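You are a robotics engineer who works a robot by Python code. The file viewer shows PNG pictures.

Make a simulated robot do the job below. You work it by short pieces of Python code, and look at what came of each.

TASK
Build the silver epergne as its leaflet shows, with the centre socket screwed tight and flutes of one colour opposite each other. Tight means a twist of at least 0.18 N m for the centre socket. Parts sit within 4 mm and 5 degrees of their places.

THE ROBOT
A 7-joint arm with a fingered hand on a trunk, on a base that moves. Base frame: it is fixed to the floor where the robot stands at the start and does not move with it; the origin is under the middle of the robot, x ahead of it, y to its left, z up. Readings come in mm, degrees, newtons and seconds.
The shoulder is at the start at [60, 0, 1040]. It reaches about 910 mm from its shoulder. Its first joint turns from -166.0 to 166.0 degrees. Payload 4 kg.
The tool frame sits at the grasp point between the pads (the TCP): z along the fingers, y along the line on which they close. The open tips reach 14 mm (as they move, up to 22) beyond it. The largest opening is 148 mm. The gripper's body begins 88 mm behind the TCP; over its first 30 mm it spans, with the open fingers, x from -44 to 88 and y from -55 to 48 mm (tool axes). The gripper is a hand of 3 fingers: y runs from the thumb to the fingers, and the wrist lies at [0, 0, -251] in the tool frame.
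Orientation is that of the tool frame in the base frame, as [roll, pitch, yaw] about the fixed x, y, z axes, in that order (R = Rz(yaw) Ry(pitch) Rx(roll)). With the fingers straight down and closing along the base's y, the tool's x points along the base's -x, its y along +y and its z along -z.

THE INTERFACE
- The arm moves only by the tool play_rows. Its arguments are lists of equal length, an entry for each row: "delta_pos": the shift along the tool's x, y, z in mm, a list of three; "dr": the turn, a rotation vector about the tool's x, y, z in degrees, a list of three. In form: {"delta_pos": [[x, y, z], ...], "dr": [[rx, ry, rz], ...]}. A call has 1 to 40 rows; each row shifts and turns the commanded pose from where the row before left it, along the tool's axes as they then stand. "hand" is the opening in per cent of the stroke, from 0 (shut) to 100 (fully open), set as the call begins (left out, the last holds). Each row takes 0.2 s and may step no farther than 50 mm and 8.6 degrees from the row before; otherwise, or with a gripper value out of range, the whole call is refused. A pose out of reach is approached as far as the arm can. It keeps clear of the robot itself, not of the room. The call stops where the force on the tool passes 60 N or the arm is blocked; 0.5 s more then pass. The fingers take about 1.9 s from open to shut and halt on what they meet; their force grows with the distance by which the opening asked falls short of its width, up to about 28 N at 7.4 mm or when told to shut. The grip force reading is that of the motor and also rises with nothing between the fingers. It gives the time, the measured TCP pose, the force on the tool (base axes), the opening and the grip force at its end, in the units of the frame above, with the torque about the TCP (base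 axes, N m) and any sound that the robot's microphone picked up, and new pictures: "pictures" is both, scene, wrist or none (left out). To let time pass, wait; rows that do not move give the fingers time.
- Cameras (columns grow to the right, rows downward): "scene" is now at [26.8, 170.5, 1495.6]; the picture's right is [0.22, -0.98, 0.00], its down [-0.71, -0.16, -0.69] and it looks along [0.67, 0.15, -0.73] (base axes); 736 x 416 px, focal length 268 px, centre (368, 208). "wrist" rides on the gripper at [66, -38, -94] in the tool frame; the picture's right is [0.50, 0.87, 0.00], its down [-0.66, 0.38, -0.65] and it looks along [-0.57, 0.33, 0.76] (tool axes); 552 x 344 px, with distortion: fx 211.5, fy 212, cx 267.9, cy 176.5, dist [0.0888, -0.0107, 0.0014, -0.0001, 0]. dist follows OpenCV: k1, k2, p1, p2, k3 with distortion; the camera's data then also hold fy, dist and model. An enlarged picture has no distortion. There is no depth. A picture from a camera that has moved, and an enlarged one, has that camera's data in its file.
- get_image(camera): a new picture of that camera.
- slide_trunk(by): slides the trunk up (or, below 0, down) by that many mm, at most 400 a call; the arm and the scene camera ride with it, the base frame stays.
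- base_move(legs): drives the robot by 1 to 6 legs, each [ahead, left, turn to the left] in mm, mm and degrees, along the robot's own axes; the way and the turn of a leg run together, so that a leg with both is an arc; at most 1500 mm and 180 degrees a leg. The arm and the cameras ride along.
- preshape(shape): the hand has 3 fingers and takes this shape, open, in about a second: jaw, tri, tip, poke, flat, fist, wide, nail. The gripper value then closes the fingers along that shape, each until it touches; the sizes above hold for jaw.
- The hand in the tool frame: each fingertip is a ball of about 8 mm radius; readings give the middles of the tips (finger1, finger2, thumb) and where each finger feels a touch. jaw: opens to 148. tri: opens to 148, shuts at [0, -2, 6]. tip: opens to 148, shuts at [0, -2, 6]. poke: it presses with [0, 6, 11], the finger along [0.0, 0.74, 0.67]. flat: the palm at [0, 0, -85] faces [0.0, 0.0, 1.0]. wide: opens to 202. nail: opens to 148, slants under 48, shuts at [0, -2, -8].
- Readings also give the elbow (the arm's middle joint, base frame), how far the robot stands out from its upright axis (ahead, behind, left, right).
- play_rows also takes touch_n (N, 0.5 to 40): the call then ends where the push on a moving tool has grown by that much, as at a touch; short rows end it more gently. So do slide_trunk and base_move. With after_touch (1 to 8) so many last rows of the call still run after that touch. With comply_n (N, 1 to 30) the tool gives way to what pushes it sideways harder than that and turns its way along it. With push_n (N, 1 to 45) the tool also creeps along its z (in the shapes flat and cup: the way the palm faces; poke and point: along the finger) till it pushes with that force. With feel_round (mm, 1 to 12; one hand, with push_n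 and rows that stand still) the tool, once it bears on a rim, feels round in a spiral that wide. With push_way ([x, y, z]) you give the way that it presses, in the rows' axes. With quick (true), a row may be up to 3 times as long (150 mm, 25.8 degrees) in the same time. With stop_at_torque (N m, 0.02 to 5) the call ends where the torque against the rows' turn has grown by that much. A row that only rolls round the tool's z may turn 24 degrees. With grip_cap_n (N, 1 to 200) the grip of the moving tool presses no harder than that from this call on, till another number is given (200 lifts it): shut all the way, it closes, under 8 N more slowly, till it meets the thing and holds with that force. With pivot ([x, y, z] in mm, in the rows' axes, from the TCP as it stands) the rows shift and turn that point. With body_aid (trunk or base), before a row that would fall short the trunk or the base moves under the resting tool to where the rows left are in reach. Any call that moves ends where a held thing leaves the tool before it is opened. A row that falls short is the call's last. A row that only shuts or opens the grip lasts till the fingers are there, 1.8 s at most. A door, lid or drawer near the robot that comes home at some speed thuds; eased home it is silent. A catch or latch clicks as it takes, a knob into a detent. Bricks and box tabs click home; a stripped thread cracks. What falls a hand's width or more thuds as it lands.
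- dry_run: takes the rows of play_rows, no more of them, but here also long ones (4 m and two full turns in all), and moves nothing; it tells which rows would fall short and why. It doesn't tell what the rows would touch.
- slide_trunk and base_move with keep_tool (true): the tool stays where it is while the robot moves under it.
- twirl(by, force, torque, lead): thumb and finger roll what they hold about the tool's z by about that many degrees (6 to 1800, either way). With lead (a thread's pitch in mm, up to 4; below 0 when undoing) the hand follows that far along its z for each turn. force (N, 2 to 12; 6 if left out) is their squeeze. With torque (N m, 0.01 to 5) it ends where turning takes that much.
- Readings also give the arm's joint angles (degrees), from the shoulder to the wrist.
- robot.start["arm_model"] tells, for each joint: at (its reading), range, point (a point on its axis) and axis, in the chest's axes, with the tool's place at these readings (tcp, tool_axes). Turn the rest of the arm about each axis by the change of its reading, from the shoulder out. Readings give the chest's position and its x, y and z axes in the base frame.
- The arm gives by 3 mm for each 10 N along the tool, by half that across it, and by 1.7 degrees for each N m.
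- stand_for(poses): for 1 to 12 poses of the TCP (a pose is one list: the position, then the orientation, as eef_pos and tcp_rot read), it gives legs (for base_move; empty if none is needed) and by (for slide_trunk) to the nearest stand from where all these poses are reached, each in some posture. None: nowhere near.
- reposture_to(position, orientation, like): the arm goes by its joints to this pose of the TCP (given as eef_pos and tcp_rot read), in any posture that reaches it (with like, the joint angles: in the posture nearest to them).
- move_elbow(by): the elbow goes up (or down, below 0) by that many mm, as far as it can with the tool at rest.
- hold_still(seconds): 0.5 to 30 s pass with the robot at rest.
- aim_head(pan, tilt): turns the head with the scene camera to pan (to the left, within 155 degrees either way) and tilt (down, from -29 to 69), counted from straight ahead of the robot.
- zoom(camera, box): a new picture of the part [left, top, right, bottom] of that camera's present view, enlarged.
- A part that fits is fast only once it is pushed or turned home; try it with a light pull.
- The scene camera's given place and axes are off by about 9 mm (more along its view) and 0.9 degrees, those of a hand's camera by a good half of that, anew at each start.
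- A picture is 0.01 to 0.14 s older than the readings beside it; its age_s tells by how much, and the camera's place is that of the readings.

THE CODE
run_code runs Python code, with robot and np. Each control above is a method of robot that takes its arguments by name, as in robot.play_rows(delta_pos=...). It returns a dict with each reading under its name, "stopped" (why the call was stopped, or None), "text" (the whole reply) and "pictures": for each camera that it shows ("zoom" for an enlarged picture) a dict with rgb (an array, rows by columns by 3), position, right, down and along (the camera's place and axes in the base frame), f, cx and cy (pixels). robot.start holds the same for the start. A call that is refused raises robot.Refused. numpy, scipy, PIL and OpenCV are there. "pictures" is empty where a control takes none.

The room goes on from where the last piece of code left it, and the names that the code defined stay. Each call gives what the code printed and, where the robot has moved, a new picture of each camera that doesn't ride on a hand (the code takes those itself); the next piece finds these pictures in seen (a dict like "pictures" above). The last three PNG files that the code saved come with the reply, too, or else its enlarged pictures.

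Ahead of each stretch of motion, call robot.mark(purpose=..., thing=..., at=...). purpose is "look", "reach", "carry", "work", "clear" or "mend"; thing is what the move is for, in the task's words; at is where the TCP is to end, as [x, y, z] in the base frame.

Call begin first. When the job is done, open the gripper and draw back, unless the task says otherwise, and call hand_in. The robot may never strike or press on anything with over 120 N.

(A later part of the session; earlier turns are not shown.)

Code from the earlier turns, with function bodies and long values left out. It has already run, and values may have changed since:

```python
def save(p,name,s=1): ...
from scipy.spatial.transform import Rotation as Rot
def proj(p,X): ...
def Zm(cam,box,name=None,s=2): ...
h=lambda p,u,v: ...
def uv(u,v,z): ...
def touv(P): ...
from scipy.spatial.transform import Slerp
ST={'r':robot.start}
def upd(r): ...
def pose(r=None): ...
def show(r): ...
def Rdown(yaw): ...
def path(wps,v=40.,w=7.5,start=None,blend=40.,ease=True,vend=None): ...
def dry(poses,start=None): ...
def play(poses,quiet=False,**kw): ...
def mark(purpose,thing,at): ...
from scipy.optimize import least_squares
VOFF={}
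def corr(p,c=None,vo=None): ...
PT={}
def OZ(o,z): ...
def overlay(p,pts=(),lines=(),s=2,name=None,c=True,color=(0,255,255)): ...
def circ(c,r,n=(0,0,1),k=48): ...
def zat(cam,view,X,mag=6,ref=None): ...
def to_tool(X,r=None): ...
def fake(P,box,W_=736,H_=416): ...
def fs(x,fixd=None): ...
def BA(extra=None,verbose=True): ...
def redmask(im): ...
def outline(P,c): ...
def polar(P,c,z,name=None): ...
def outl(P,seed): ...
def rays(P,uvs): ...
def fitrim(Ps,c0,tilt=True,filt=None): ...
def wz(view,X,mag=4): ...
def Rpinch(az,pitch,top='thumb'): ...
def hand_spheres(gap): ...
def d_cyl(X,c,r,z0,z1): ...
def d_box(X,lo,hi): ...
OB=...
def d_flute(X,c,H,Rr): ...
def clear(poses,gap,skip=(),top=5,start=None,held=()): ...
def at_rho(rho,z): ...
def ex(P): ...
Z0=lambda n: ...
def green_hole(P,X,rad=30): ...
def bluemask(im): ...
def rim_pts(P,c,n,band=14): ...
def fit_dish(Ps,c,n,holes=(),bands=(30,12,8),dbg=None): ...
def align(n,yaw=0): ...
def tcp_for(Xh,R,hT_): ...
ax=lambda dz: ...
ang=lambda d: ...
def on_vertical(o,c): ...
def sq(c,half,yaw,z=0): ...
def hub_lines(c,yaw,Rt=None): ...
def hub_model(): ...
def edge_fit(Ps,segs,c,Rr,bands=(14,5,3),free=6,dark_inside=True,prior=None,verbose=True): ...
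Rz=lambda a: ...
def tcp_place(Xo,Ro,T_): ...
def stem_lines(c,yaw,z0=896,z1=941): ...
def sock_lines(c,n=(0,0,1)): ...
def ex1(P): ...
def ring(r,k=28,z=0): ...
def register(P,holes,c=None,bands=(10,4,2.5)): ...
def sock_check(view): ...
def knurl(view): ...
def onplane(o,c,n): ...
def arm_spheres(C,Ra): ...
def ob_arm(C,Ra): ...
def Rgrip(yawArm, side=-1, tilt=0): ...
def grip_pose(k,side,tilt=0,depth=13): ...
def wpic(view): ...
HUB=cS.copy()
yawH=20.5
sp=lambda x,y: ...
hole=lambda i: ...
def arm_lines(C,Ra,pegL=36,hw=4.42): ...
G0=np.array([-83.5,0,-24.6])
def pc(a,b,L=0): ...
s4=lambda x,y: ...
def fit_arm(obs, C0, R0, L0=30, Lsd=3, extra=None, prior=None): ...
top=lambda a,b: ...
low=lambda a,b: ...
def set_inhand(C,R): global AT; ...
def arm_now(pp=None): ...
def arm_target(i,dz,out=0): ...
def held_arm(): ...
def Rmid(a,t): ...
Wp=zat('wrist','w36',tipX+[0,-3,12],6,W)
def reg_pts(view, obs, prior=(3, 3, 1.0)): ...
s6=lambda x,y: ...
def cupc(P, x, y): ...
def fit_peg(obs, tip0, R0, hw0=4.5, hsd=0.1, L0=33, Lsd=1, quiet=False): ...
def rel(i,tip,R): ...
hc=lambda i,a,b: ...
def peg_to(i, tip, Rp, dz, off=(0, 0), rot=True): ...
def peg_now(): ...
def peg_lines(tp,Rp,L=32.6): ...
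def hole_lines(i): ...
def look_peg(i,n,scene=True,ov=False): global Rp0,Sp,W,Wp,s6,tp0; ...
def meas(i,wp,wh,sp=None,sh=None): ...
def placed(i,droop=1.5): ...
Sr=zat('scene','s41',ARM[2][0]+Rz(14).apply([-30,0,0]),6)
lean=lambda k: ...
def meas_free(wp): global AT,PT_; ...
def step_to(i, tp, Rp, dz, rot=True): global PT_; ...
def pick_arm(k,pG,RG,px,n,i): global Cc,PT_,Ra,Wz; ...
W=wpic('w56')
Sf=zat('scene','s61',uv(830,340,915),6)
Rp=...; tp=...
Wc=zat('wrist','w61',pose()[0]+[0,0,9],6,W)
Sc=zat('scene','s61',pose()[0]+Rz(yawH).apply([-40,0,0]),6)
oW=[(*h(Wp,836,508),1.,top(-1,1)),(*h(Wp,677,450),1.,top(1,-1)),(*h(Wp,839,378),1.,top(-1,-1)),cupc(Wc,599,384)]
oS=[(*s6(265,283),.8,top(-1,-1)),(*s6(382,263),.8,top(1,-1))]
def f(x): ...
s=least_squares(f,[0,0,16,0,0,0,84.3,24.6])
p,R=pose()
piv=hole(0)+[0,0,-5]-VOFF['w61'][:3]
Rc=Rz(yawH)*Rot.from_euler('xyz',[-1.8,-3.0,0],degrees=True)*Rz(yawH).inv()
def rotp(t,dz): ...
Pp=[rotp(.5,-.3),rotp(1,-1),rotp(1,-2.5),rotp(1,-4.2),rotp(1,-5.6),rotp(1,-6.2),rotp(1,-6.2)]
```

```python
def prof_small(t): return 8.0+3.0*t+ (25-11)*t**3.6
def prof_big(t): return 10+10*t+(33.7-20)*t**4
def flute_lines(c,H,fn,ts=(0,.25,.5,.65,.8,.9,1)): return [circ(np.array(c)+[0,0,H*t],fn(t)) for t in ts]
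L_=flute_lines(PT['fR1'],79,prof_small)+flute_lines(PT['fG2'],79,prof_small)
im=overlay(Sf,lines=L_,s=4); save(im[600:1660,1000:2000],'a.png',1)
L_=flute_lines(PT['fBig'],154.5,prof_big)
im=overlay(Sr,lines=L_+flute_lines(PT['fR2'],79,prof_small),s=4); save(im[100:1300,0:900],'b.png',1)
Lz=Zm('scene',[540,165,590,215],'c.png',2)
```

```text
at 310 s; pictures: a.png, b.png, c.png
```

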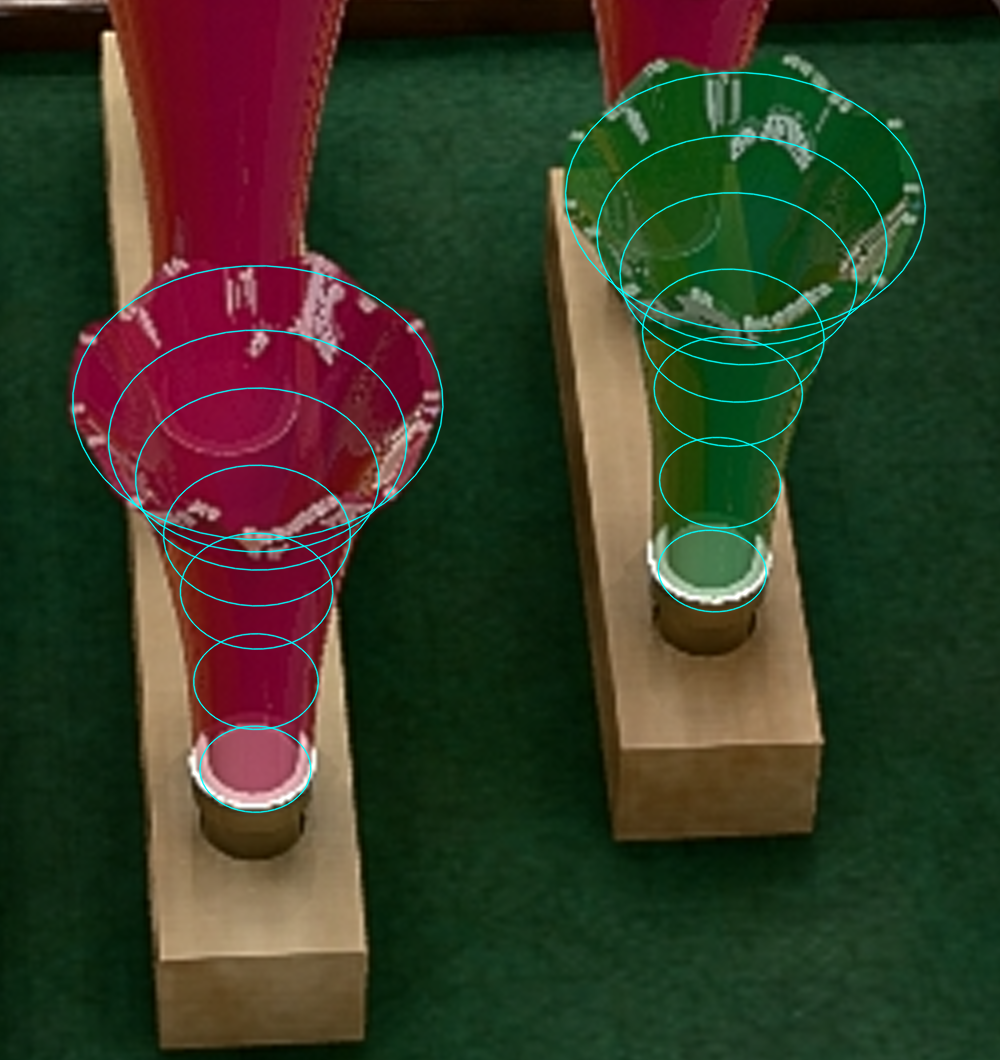

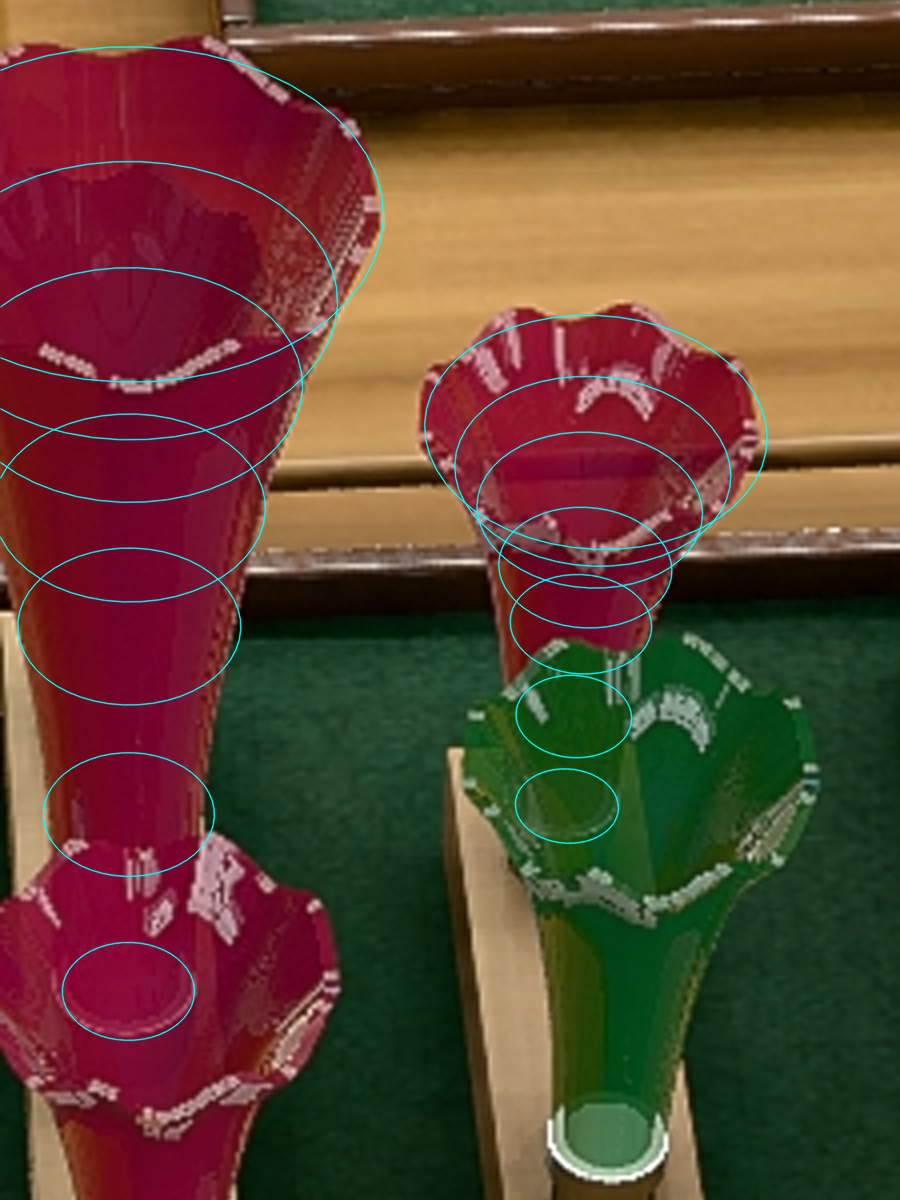

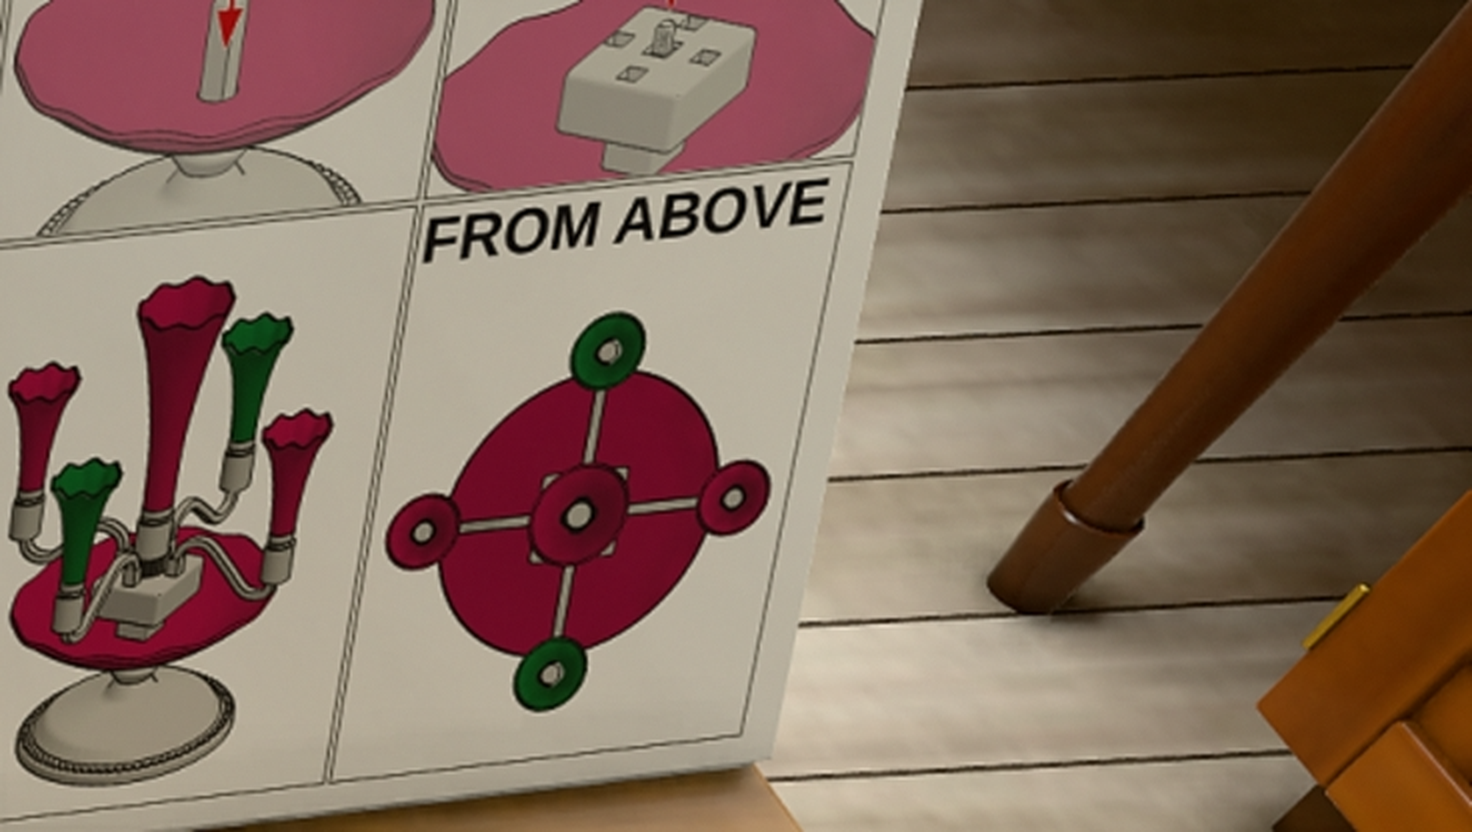

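```python
def prof_big(t): return 10+8.5*t+(33.7-18.5)*t**3.4
def d_rev(X,c,H,fn,low=30):
    ts=np.linspace(0,1,25); zs=np.r_[np.linspace(-low,-3,8),ts*H,H+2]; rs=np.r_[[fn(0)]*8,fn(ts),fn(1)]
    rr=np.linalg.norm(X[:,:2]-np.array(c)[:2],axis=1); dz=X[:,2]-c[2]
    return np.hypot(np.maximum(rr[:,None]-rs[None],0),dz[:,None]-zs[None]).min(1)
def ob_flute(c,big=False):
    c=np.array(c); return (lambda X:d_rev(X,c,154.5,prof_big)) if big else (lambda X:d_rev(X,c,79,prof_small))
for k in('fR1','fG2','fR2','fG1'): OB[k]=ob_flute(PT[k])
OB['fBig']=ob_flute(PT['fBig'],True)
p0,R0=pose()
RG=Rdown(60); pG=PT['fBig']+[0,0,154.5-48+6]; print(touv(pG))
sl=Slerp([0,1],Rot.concatenate([R0,RG]))
wps=[(p0+[0,0,50],R0),(uv(740,270,1062),sl(.7)),(pG+[0,0,84],RG),(pG+[0,0,66],RG)]
Pp=path(wps,v=40,w=8,blend=25); print(len(Pp),dry(Pp+[(pG,RG)])); clear(Pp+[(pG+[0,0,z],RG) for z in(55,45,35,20,0)],86,top=6)
for g in(44,40,36): clear([(pG,RG)],g,start=(pG,RG),top=3)
S=hand_spheres(38); print([(s[2],round(float(OB['fBig']((pG+RG.apply(s[0]))[None])[0]-s[1]),1)) for s in S[:9]])
```

```text
[795.6 355.2 974.2]
10 every row is in reach
fingertips at the last pose, as now bent (base frame): [[685.0, 518.0, 969.0], [697.0, 542.0, 969.0], [707.0, 519.0, 969.0]]
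clear [((-5.1, 'f1', 1), 'armP0'), ((8.8, 'th', 12), 'fBig'), ((17.4, 'f2', 15), 'fG1'), ((19.3, 'th', 15), 'fG2'), ((25.4, 'f1', 1), 'hub'), ((27.7, 'th', 15), 'fR1')]
clear [((1.2, 'f1', 1), 'fBig'), ((22.1, 'f2', 1), 'fG1'), ((28.4, 'th', 1), 'fG2')]
clear [((-0.7, 'f2', 1), 'fBig'), ((23.1, 'f2', 1), 'fG1'), ((29.6, 'th', 1), 'fG2')]
clear [((-2.5, 'f1', 1), 'fBig'), ((24.2, 'f2', 1), 'fG1'), ((30.9, 'th', 1), 'fG2')]
[('f1', -1.6), ('f1', -0.0), ('f1', 1.3), ('f1', 2.3), ('f1', 4.0), ('f1', 5.9), ('f1', 6.7), ('f1', 4.4), ('f1', 15.6)]
at 310 s; pictures: scene
```

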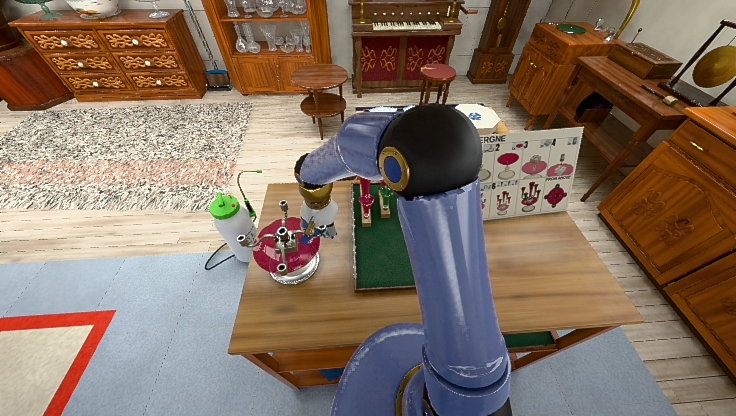

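```python
mark('clear','arm',p0+[0,0,40])
r=play([(p0,R0),(p0,R0),(p0+[0,0,10],R0),(p0+[0,0,38],R0)],hand=25,quiet=True); print(r['finger_gap'],r['wrist_force'],r['stopped'])
mark('reach','tall red flute',pG)
wps=[(uv(735,265,1064),sl(.7)),(pG+[0,0,82],RG),(pG+[0,0,64],RG)]
Pp=path(wps,v=40,w=8,blend=22); clear(Pp,86,top=3)
r=play(Pp,hand=60)
W=wpic('w63'); Wz=zat('wrist','w63',PT['fBig']+[0,0,125],1.6,W)
overlay(Wz,lines=flute_lines(PT['fBig'],154.5,prof_big,(0,.5,.7,1))+flute_lines(PT['fG1'],79,prof_small,(0,1))+flute_lines(PT['fR1'],79,prof_small,(0,1))+flute_lines(PT['fR2'],79,prof_small,(0,1))+flute_lines(PT['fG2'],79,prof_small,(0,1)),s=2,name='a.png')
Sh=zat('scene','s63',HUB+Rz(yawH).apply([0,10,20]),3.6); overlay(Sh,lines=sum([arm_lines(*placed(i),13) for i in range(4)],[]),s=2,name='b.png')
```

```text
37.5 [-0.1, -0.1, 0.6] None
clear [((13.8, 'th', 9), 'fBig'), ((18.1, 'f1', 1), 'armP0'), ((40.9, 'f1', 1), 'sock')]
t 314.0 stop None pos [ 696.7  524.4 1037.7] uv [ 796.8  354.2 1037.7] rot [-179.9, 0.0, -119.9] F [0.4, -0.7, -1.3] M [0.02, 0.02, -0.01] gap 88.3 gf 0.0
    fingertips: [[45.1, 26.2, 6.2], [-45.8, 25.9, 6.4], [0.0, -52.0, 6.4]]
    joint angles: [-4.0, 59.5, 14.2, 36.0, -12.3, 85.4, -33.6]
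    joints allow a turn about the tool's z of: [220.0, -140.0]
    stops so far: 1
at 314 s; pictures: scene, a.png, b.png
```

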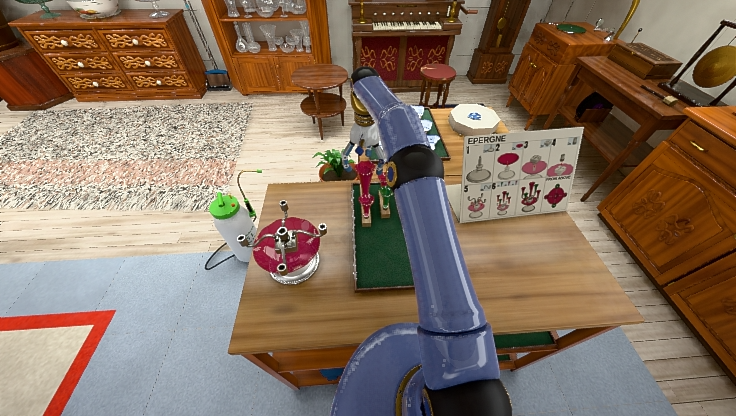

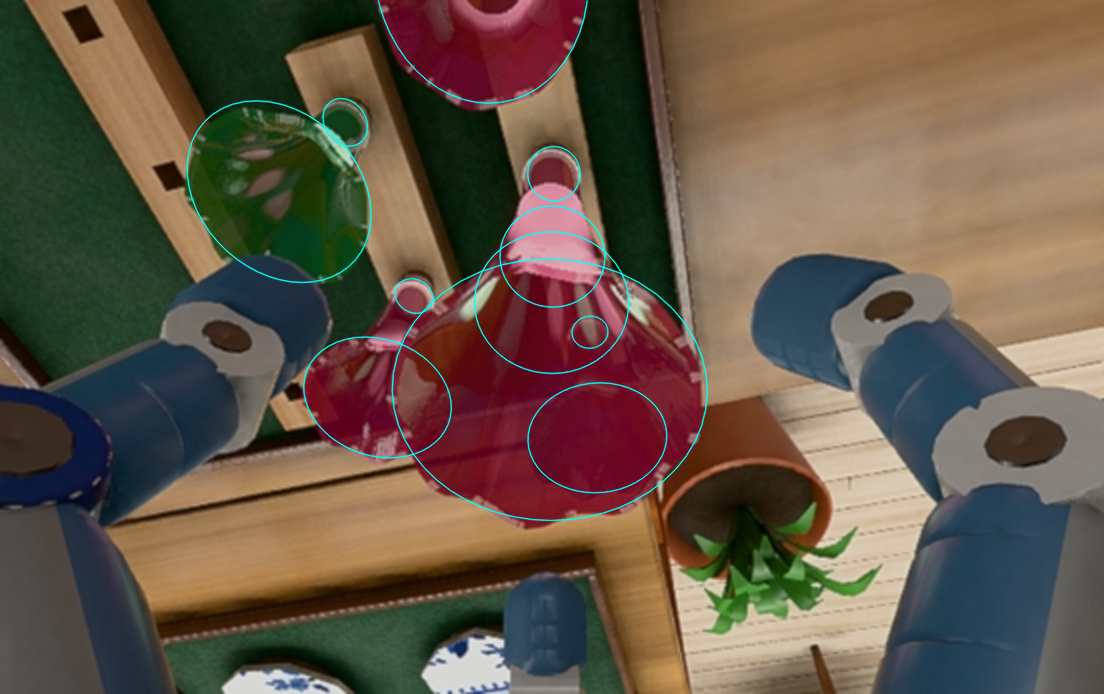

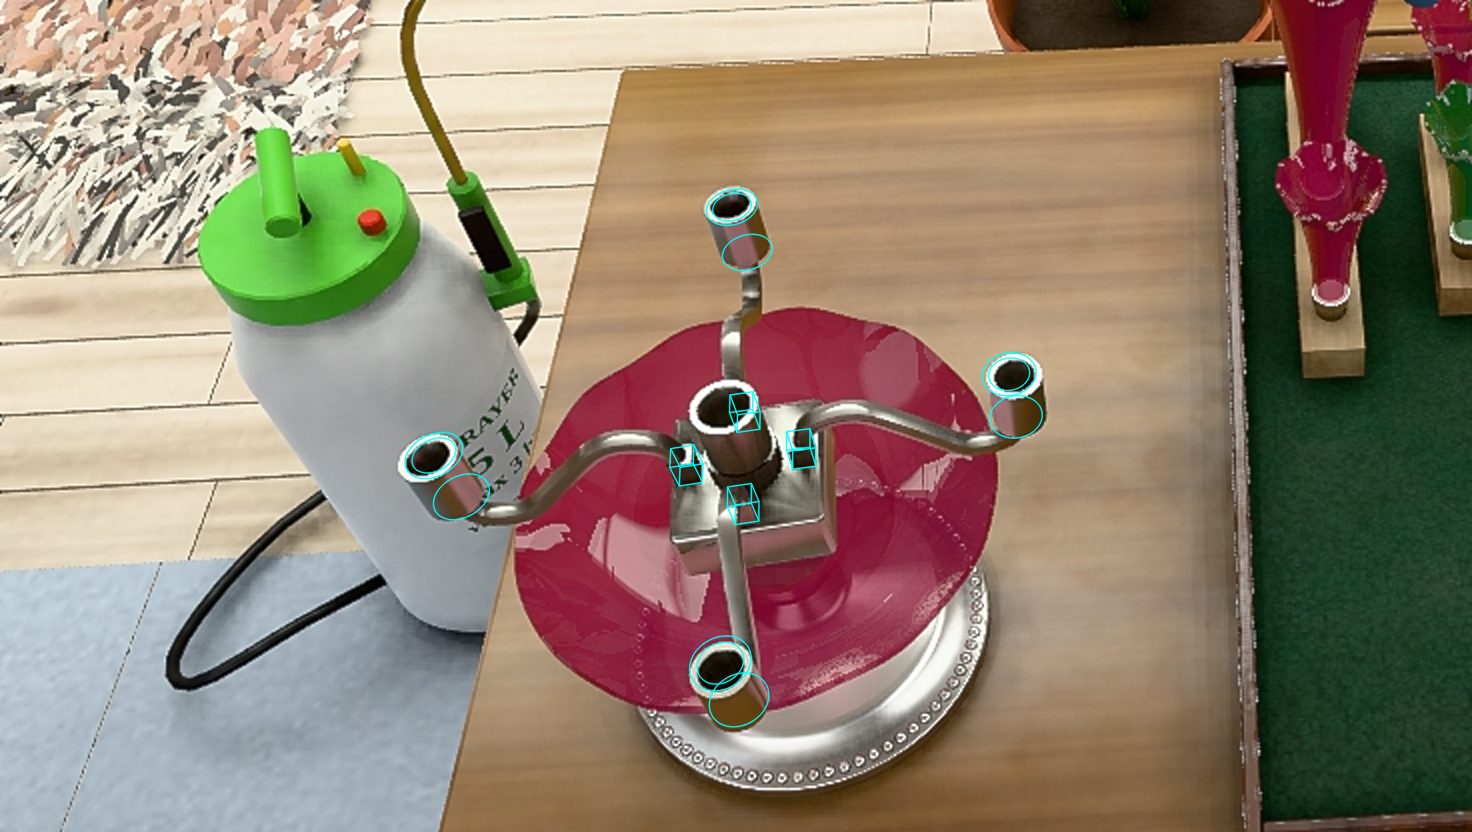

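```python
r=play(path([(pG,RG)],v=6),touch_n=3,quiet=True); print(r['stopped'],touv(pose()[0]-pG).round(1))
if not r['stopped']:
    r=upd(robot.play_rows(**Z0(6),hand=0,grip_cap_n=9)); show(r)
W=wpic('w64'); Wz=zat('wrist','w64',PT['fBig']+[0,0,110],1.2,W)
overlay(Wz,lines=flute_lines(PT['fBig'],154.5,prof_big,(0,1)),s=2,name='a.png')
```

```text
None [-0.7 -0.3 -0.1]
t 320.0 stop None pos [694.7 524.6 974. ] uv [794.9 354.9 974. ] rot [-180.0, 0.1, -119.9] F [0.1, 0.5, 0.5] M [-0.02, -0.02, 0.02] gap 35.7 gf 8.7
    mean force: [0.08, -0.06, 0.1]
    fingertips: [[23.8, 14.2, 4.9], [-20.5, 11.6, 5.0], [-0.1, -23.2, 4.4]]
    touch: [[19.4, 11.1, 2.9], [-16.4, 10.6, 3.4], [2.2, -18.4, 4.4]]
    joint angles: [-3.4, 61.3, 13.7, 43.8, -12.4, 75.9, -32.7]
    joints allow a turn about the tool's z of: [220.0, -150.0]
    stops so far: 1
at 320 s; pictures: scene, a.png
```

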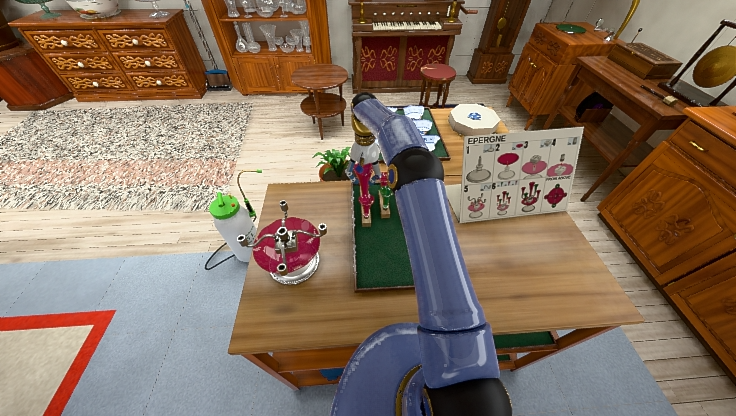

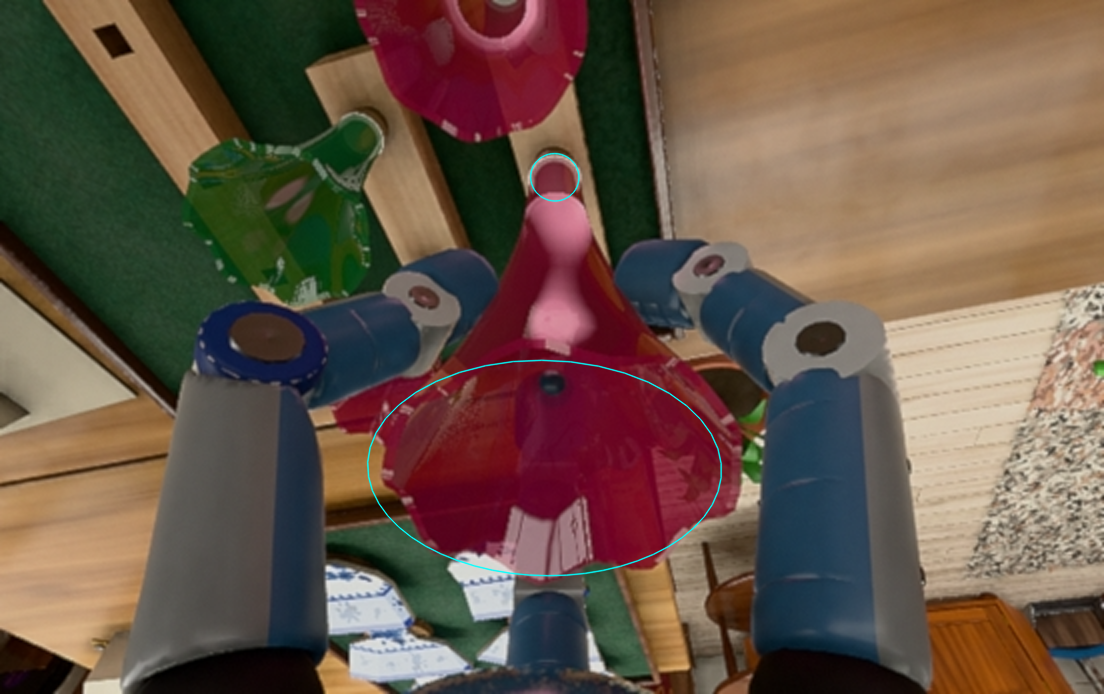

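```python
SOCK=HUB+[0,0,39.4]
p,R=pose(); mark('carry','tall red flute',SOCK+[0,0,142.5-22])
r=play([(p+[0,0,d],R) for d in(2,6,12,20,29,38,44)])
tipG=PT['fBig']+[0,0,-30]+pose()[0]-p
W=wpic('w65'); Wp=zat('wrist','w65',tipG+[0,0,15],6,W)
def ferrule_lines(tip,n=(0,0,1),r=9.4,L=30,rf=11): 
    Q=align(np.array(n,float)).inv(); return [tip+Q.apply(circ([0,0,z],rr)) for z,rr in((0,r),(L,rf))]
overlay(Wp,lines=ferrule_lines(tipG),s=2,name='a.png')
Sp=zat('scene','s65',tipG+[0,0,60],6); overlay(Sp,lines=ferrule_lines(tipG)+[circ(tipG+[0,0,184.5],33.7)],s=2,name='b.png')
```

```text
t 321.9 stop None pos [ 693.8  524.7 1019.3] uv [ 794.   355.2 1019.3] rot [-180.0, 0.1, -119.9] F [0.2, -0.2, -1.3] M [-0.01, 0.01, 0.0] gap 35.7 gf 9.2
    fingertips: [[23.8, 14.2, 4.9], [-21.3, 11.4, 4.3], [-0.1, -23.2, 4.4]]
    touch: [[19.9, 11.4, 3.4], [-16.0, 9.5, 3.7], [2.0, -18.4, 3.6]]
    joint angles: [-4.0, 59.9, 13.8, 38.5, -12.1, 82.4, -33.3]
    joints allow a turn about the tool's z of: [220.0, -150.0]
    stops so far: 1
at 322 s; pictures: scene, a.png, b.png
```

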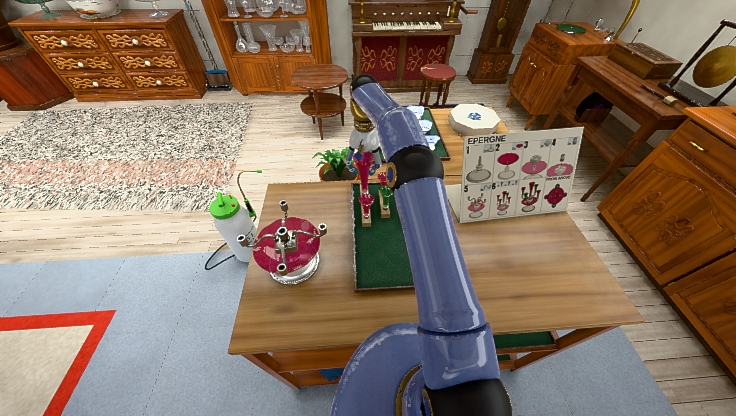

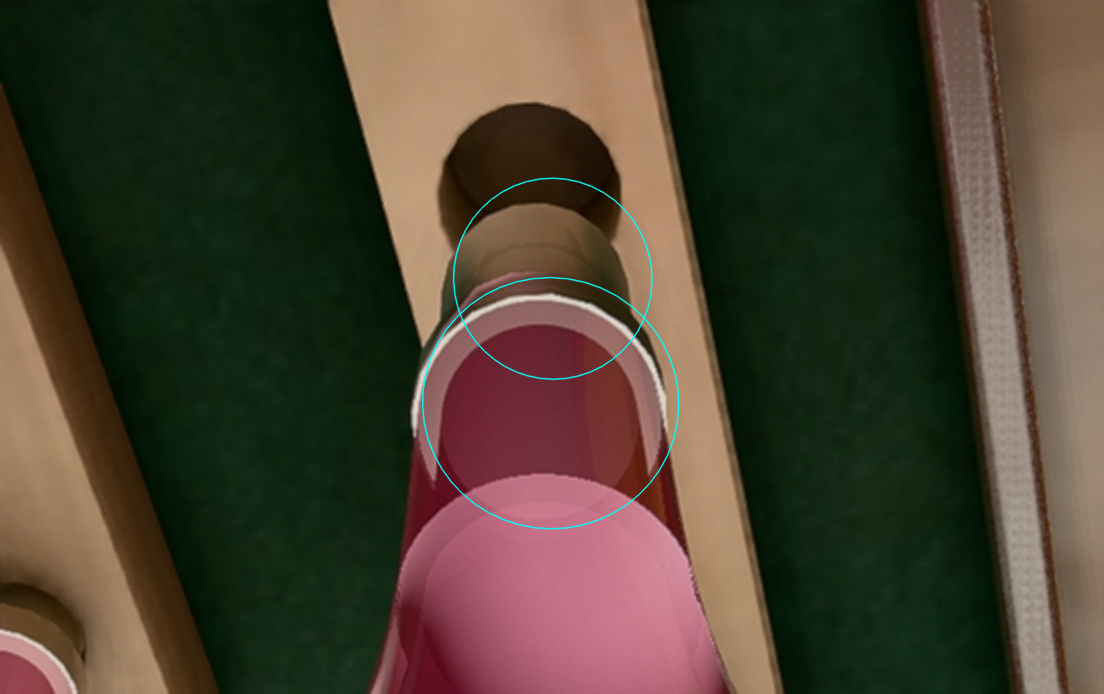

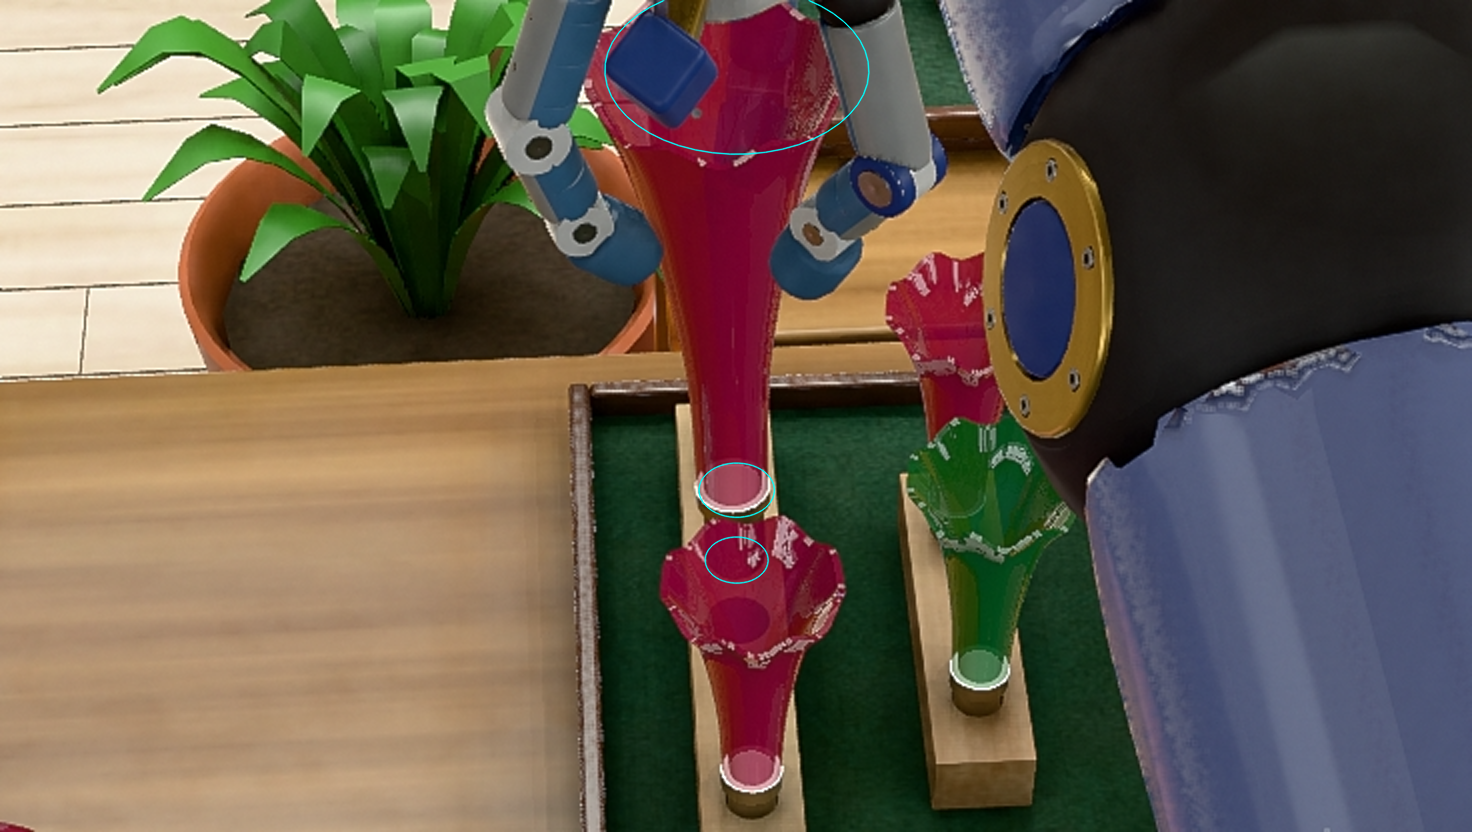

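```python
def set_flute(tip,n):
    global FT
    p,R=pose(); n=np.array(n,float)/np.linalg.norm(n); FT=(R.inv().apply(np.array(tip)-p),R.inv().apply(n)); print('flute in hand',FT[0].round(1),FT[1].round(3))
def flute_now(pp=None):
    p,R=pp or pose(); return p+R.apply(FT[0]),R.apply(FT[1])
def held_flute(big):
    H,fn=(154.5,prof_big) if big else (79,prof_small)
    return [(FT[0]+FT[1]*z,fn(0),'peg') for z in(6,15,25)]+[(FT[0]+FT[1]*(30+H*t),fn(t),'glass') for t in np.arange(0,.86,.08)]
def rot_to(a,b):
    ax=np.cross(a,b); s=np.linalg.norm(ax); return Rot.from_rotvec(ax/max(s,1e-9)*np.arctan2(s,np.dot(a,b)))
def flute_target(X,n,Rguess):
    R=rot_to(Rguess.apply(FT[1]),np.array(n,float))*Rguess; return np.array(X)-R.apply(FT[0]),R
set_flute(tipG,uv(-.02,0,1)); OB.pop('fBig',None)
p0,R0=pose(); pT,RT=flute_target(SOCK+[0,0,12],[0,0,1],Rdown(60)); print(touv(pT))
sl=Slerp([0,1],Rot.concatenate([R0,RT]))
wps=[(uv(775,348,1058),R0),(uv(715,300,1135),sl(.3)),(uv(620,205,1168),sl(.8)),(pT+[0,0,18],RT),(pT,RT)]
Pp=path(wps,v=34,w=8,blend=35); print(len(Pp),dry(Pp)); clear(Pp,36,held=held_flute(True),top=7)
```

```text
flute in hand [ -0.5  -0.3 142.3] [ 0.  0. -1.]
[ 561.9  138.4 1142.6]
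14 every row is in reach
fingertips at the last pose, as now bent (base frame): [[492.0, 249.0, 1138.0], [516.0, 287.0, 1137.0], [536.0, 251.0, 1137.0]]
clear [((7.9, 'peg', 14), 'sock'), ((22.6, 'peg', 14), 'armP0'), ((22.6, 'peg', 14), 'armP1'), ((22.6, 'peg', 14), 'armP2'), ((22.6, 'peg', 14), 'armP3'), ((27.0, 'peg', 3), 'fR1'), ((30.2, 'peg', 1), 'rack1')]
at 322 s; pictures: scene
```

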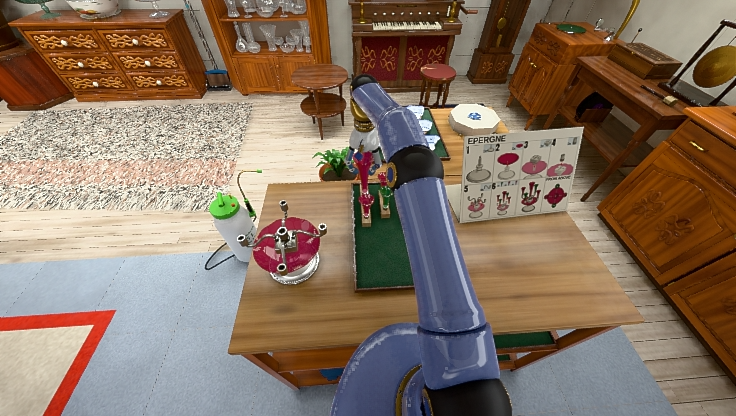

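```python
r=play(Pp); print(r['joint angles'])
def look_flute(n,X,big):
    global W,Wp,Sp,Sw,s6,tf0,nf0
    tf0,nf0=flute_now(); W=wpic('w%d'%n); Wp=zat('wrist','w%d'%n,tf0+[0,0,10],6,W); save(Wp,'a.png',2)
    Sp=zat('scene','s%d'%n,tf0+[0,0,75 if big else 45],6); u,v=(proj(corr(Sp),(tf0+X)/2+[0,0,10])[0]*6).astype(int); x0,y0=max(u-450,0),int(np.clip(v-400,0,2496-800))
    im=overlay(Sp,lines=[],s=6); save(im[y0:y0+800,x0:x0+900],'b.png',1); s6=lambda x,y,P=Sp:(P,(x+x0)/6,(y+y0)/6)
    H,fn=(154.5,prof_big) if big else (79,prof_small)
    overlay(Sp,lines=[tf0+align(nf0).inv().apply(circ([0,0,30+H*t],fn(t))) for t in(0,.5,1)],s=2,name='c.png')
look_flute(66,SOCK,True)
```

```text
t 325.1 stop None pos [ 514.9  261.5 1142.1] uv [ 560.5  139.  1142.1] rot [179.2, -0.9, -120.4] F [-0.4, -0.4, -1.3] M [0.0, 0.0, -0.02] gap 35.1 gf 9.3
    fingertips: [[23.8, 14.2, 4.9], [-20.0, 12.2, 6.0], [-0.1, -23.2, 4.4]]
    touch: [[18.8, 10.4, 4.1], [-15.6, 9.8, 4.5], [2.8, -18.1, 4.5]]
    joint angles: [-27.3, 31.7, 17.6, 68.6, -8.5, 80.4, -1.6]
    joints allow a turn about the tool's z of: [190.0, -190.0]
    stops so far: 1
[-27.3, 31.7, 17.6, 68.6, -8.5, 80.4, -1.6]
at 325 s; pictures: scene, a.png, b.png, c.png
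```

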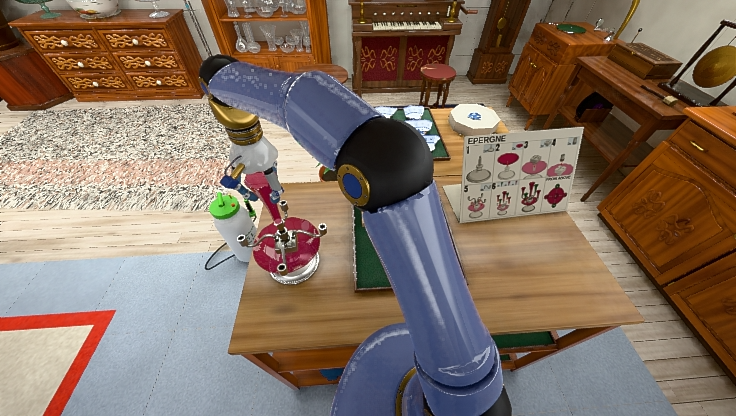

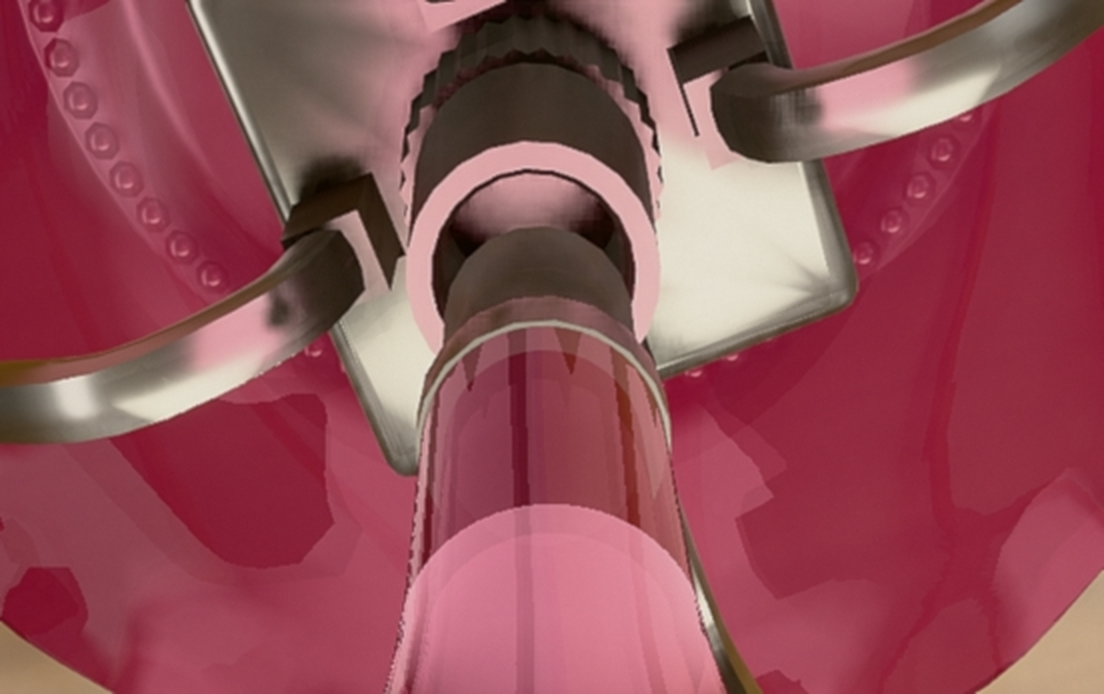

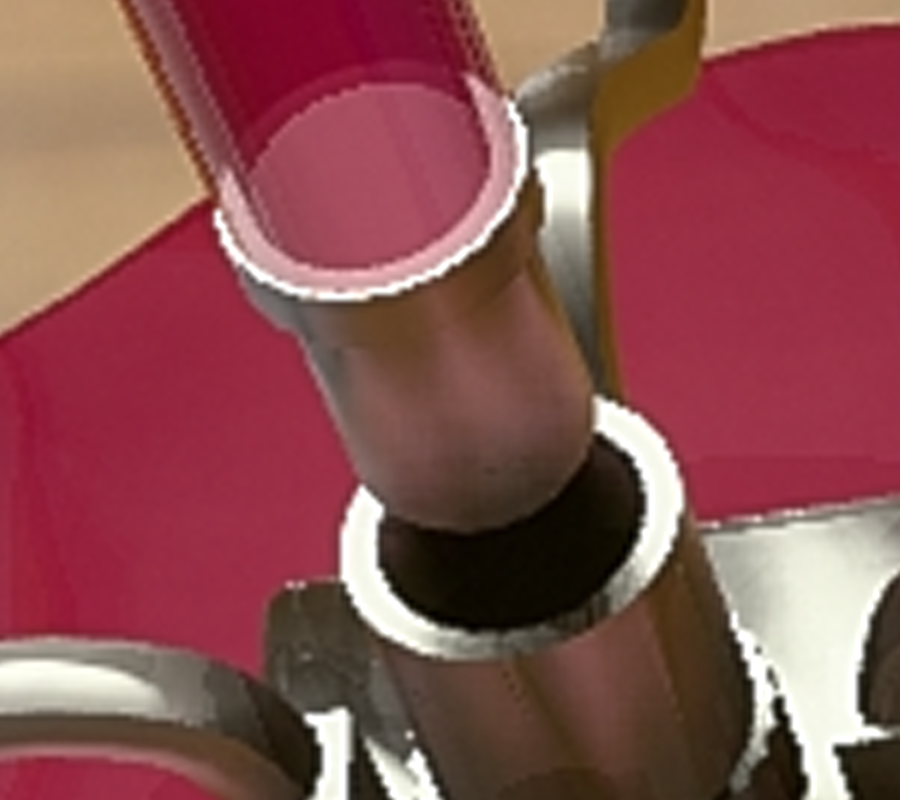

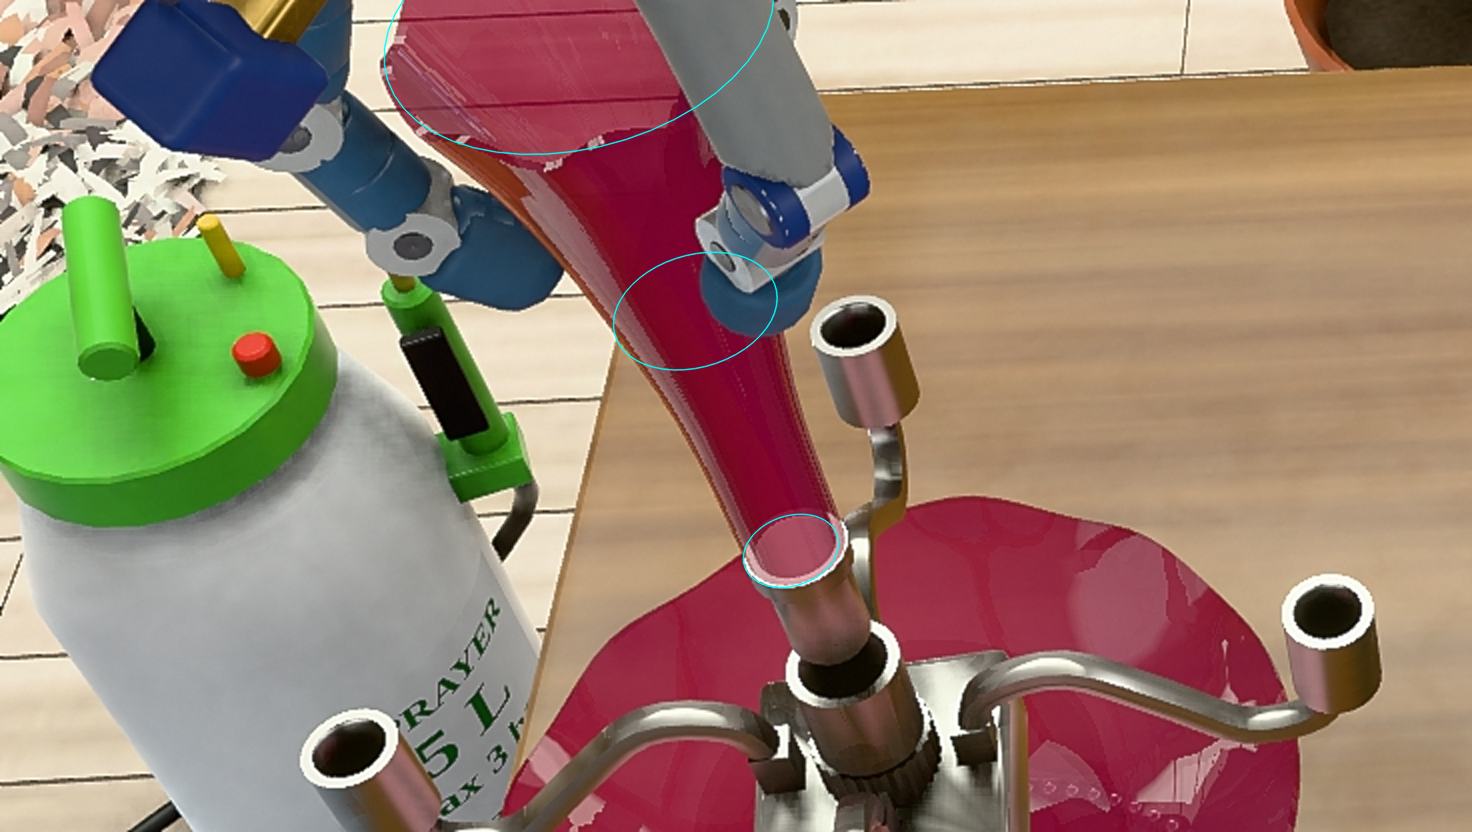

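```python
def ring_res(pts,c,n,r,vo=None):
    Q=align(np.array(n,float)).inv(); a=np.linspace(0,2*np.pi,181); C=np.array(c)+Q.apply(np.c_[r*np.cos(a),r*np.sin(a),0*a]); out=[]; cache={}
    for p,u,v in pts:
        if id(p) not in cache: cache[id(p)]=proj(corr(p,vo=vo),C)
        e=cache[id(p)]; x=np.array([u,v]); A,B=e[:-1],e[1:]; d=B-A; t=np.clip(((x-A)*d).sum(1)/(d*d).sum(1),0,1); D=np.linalg.norm(A+d*t[:,None]-x,axis=1); j=D.argmin()
        nn=np.array([d[j,1],-d[j,0]]); nn/=np.linalg.norm(nn); nn*=np.sign(nn@(A[j]-e.mean(0))); out.append(nn@(x-A[j]))
    return np.array(out)
def reg_ring(view,pts,c,n,r,prior=(3,3,.4),sig=.7):
    VOFF.pop(view,None)
    s=least_squares(lambda x:np.r_[ring_res(pts,c,n,r+x[3],np.r_[x[:3],0,0,0])/sig,x[:3]/np.array(prior),x[3]/.3],np.zeros(4)); VOFF[view]=np.r_[s.x[:3],0,0,0]
    print(view,'off',touv(s.x[:3]).round(2),'dr',s.x[3].round(2),'res',s.fun[:-4].round(1))
def fit_ring(pts,c0,n,r0,rsd=.5,prior=(10,10,10),sig=.7):
    s=least_squares(lambda x:np.r_[ring_res(pts,c0+x[:3],n,r0+x[3])/sig,x[:3]/np.array(prior),x[3]/rsd],np.zeros(4))
    print('ring r',(r0+s.x[3]).round(2),'sd',np.sqrt(np.diag(np.linalg.inv(s.jac.T@s.jac))).round(2),'res',s.fun[:-4].round(1)); return c0+s.x[:3]
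def touch_centre(r=None):
    r=r or ST['r']; t=np.array(r['fingertips'],float); A=2*(t[1:,:2]-t[0,:2]); b=(t[1:,:2]**2).sum(1)-(t[0,:2]**2).sum(); c=np.linalg.solve(A,b); return np.r_[c,t[:,2].mean()]
hp=lambda L:[h(Wp,*x) for x in L]; sp_=lambda L:[s6(*x) for x in L]
reg_ring('w66',hp([(530,141),(407,272),(660,265),(440,180),(622,178)]),SOCK,[0,0,1],12.5)
reg_ring('s66',sp_([(341,552),(684,495),(468,660),(600,622),(605,395)]),SOCK,[0,0,1],12.5,prior=(1,1,.3))
Fc=fit_ring(hp([(543,321),(417,440),(671,440),(452,360),(635,357)])+sp_([(215,222),(529,145),(335,301),(450,262)]),tf0+nf0*30,nf0,11)
Ft=fit_ring(hp([(538,227),(475,252),(600,252)])+sp_([(470,533),(385,505),(560,490)]),tf0,nf0,8.5,1)
gc=pose()[0]+VOFF['w66'][:3]+pose()[1].apply(touch_centre()); n_=(gc-Fc)/np.linalg.norm(gc-Fc)
print('ferrule top',touv(Fc-SOCK).round(2),'tip',touv(Ft-SOCK).round(2),'grip',touv(gc-SOCK).round(1),'lean deg',np.degrees(touv(n_)[:2]).round(2))
```

```text
w66 off [-0.1 -1.   0. ] dr -0.12 res [-0.5 -0.5  0.1  0.8 -0. ]
s66 off [ 0.  -0.4 -0. ] dr 0.08 res [ 0.   0.1  0.3 -0.3  0.2]
ring r 10.9 sd [0.1 0.2 0.4 0.1] res [-0.5  0.2 -0.6 -0.3  0.2  1.2  0.3  1.5 -0.5]
ring r 8.46 sd [0.1 0.5 0.6 0.4] res [-0.6  0.3 -0.1  0.9  0.7 -0.6]
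ferrule top [-0.5  1.  41.3] tip [-0.2  1.1  9.2] grip [ -2.2  -1.5 148.8] lean deg [-0.9 -1.3]
at 325 s; pictures: none, as the robot has not moved
```

```python
def flute_step(tip,n,X,nT,view,rot=True):
    vo=VOFF.get(view,np.zeros(6))[:3]; set_flute(tip-vo,n); return flute_target(np.array(X)-vo,nT if rot else n,pose()[1])
pT,RT=flute_step(Ft,n_,SOCK+[0,0,3],[0,0,1],'w66')
r=play([((pose()[0]+pT)/2+[0,0,.5],Slerp([0,1],Rot.concatenate([pose()[1],RT]))(.6)),(pT,RT)]); print(pT.round(1))
look_flute(67,SOCK,True)
```

```text
flute in hand [ -3.   -0.2 144.6] [ 0.  0. -1.]
t 325.7 stop None pos [ 518.6  265.8 1136.6] uv [ 565.1  142.3 1136.6] rot [179.6, -2.3, -120.4] F [-0.5, -0.5, -1.0] M [0.03, -0.02, -0.01] gap 35.1 gf 9.0
    fingertips: [[23.8, 14.2, 4.9], [-20.0, 12.2, 6.0], [-0.1, -23.2, 4.4]]
    touch: [[19.0, 11.4, 3.2], [-15.7, 9.5, 4.5], [1.8, -17.7, 4.2]]
    joint angles: [-26.1, 32.4, 17.9, 68.6, -7.2, 80.2, -2.8]
    joints allow a turn about the tool's z of: [190.0, -190.0]
    stops so far: 1
[ 516.8  264.3 1135.8]
at 326 s; pictures: scene, a.png, b.png, c.png
```

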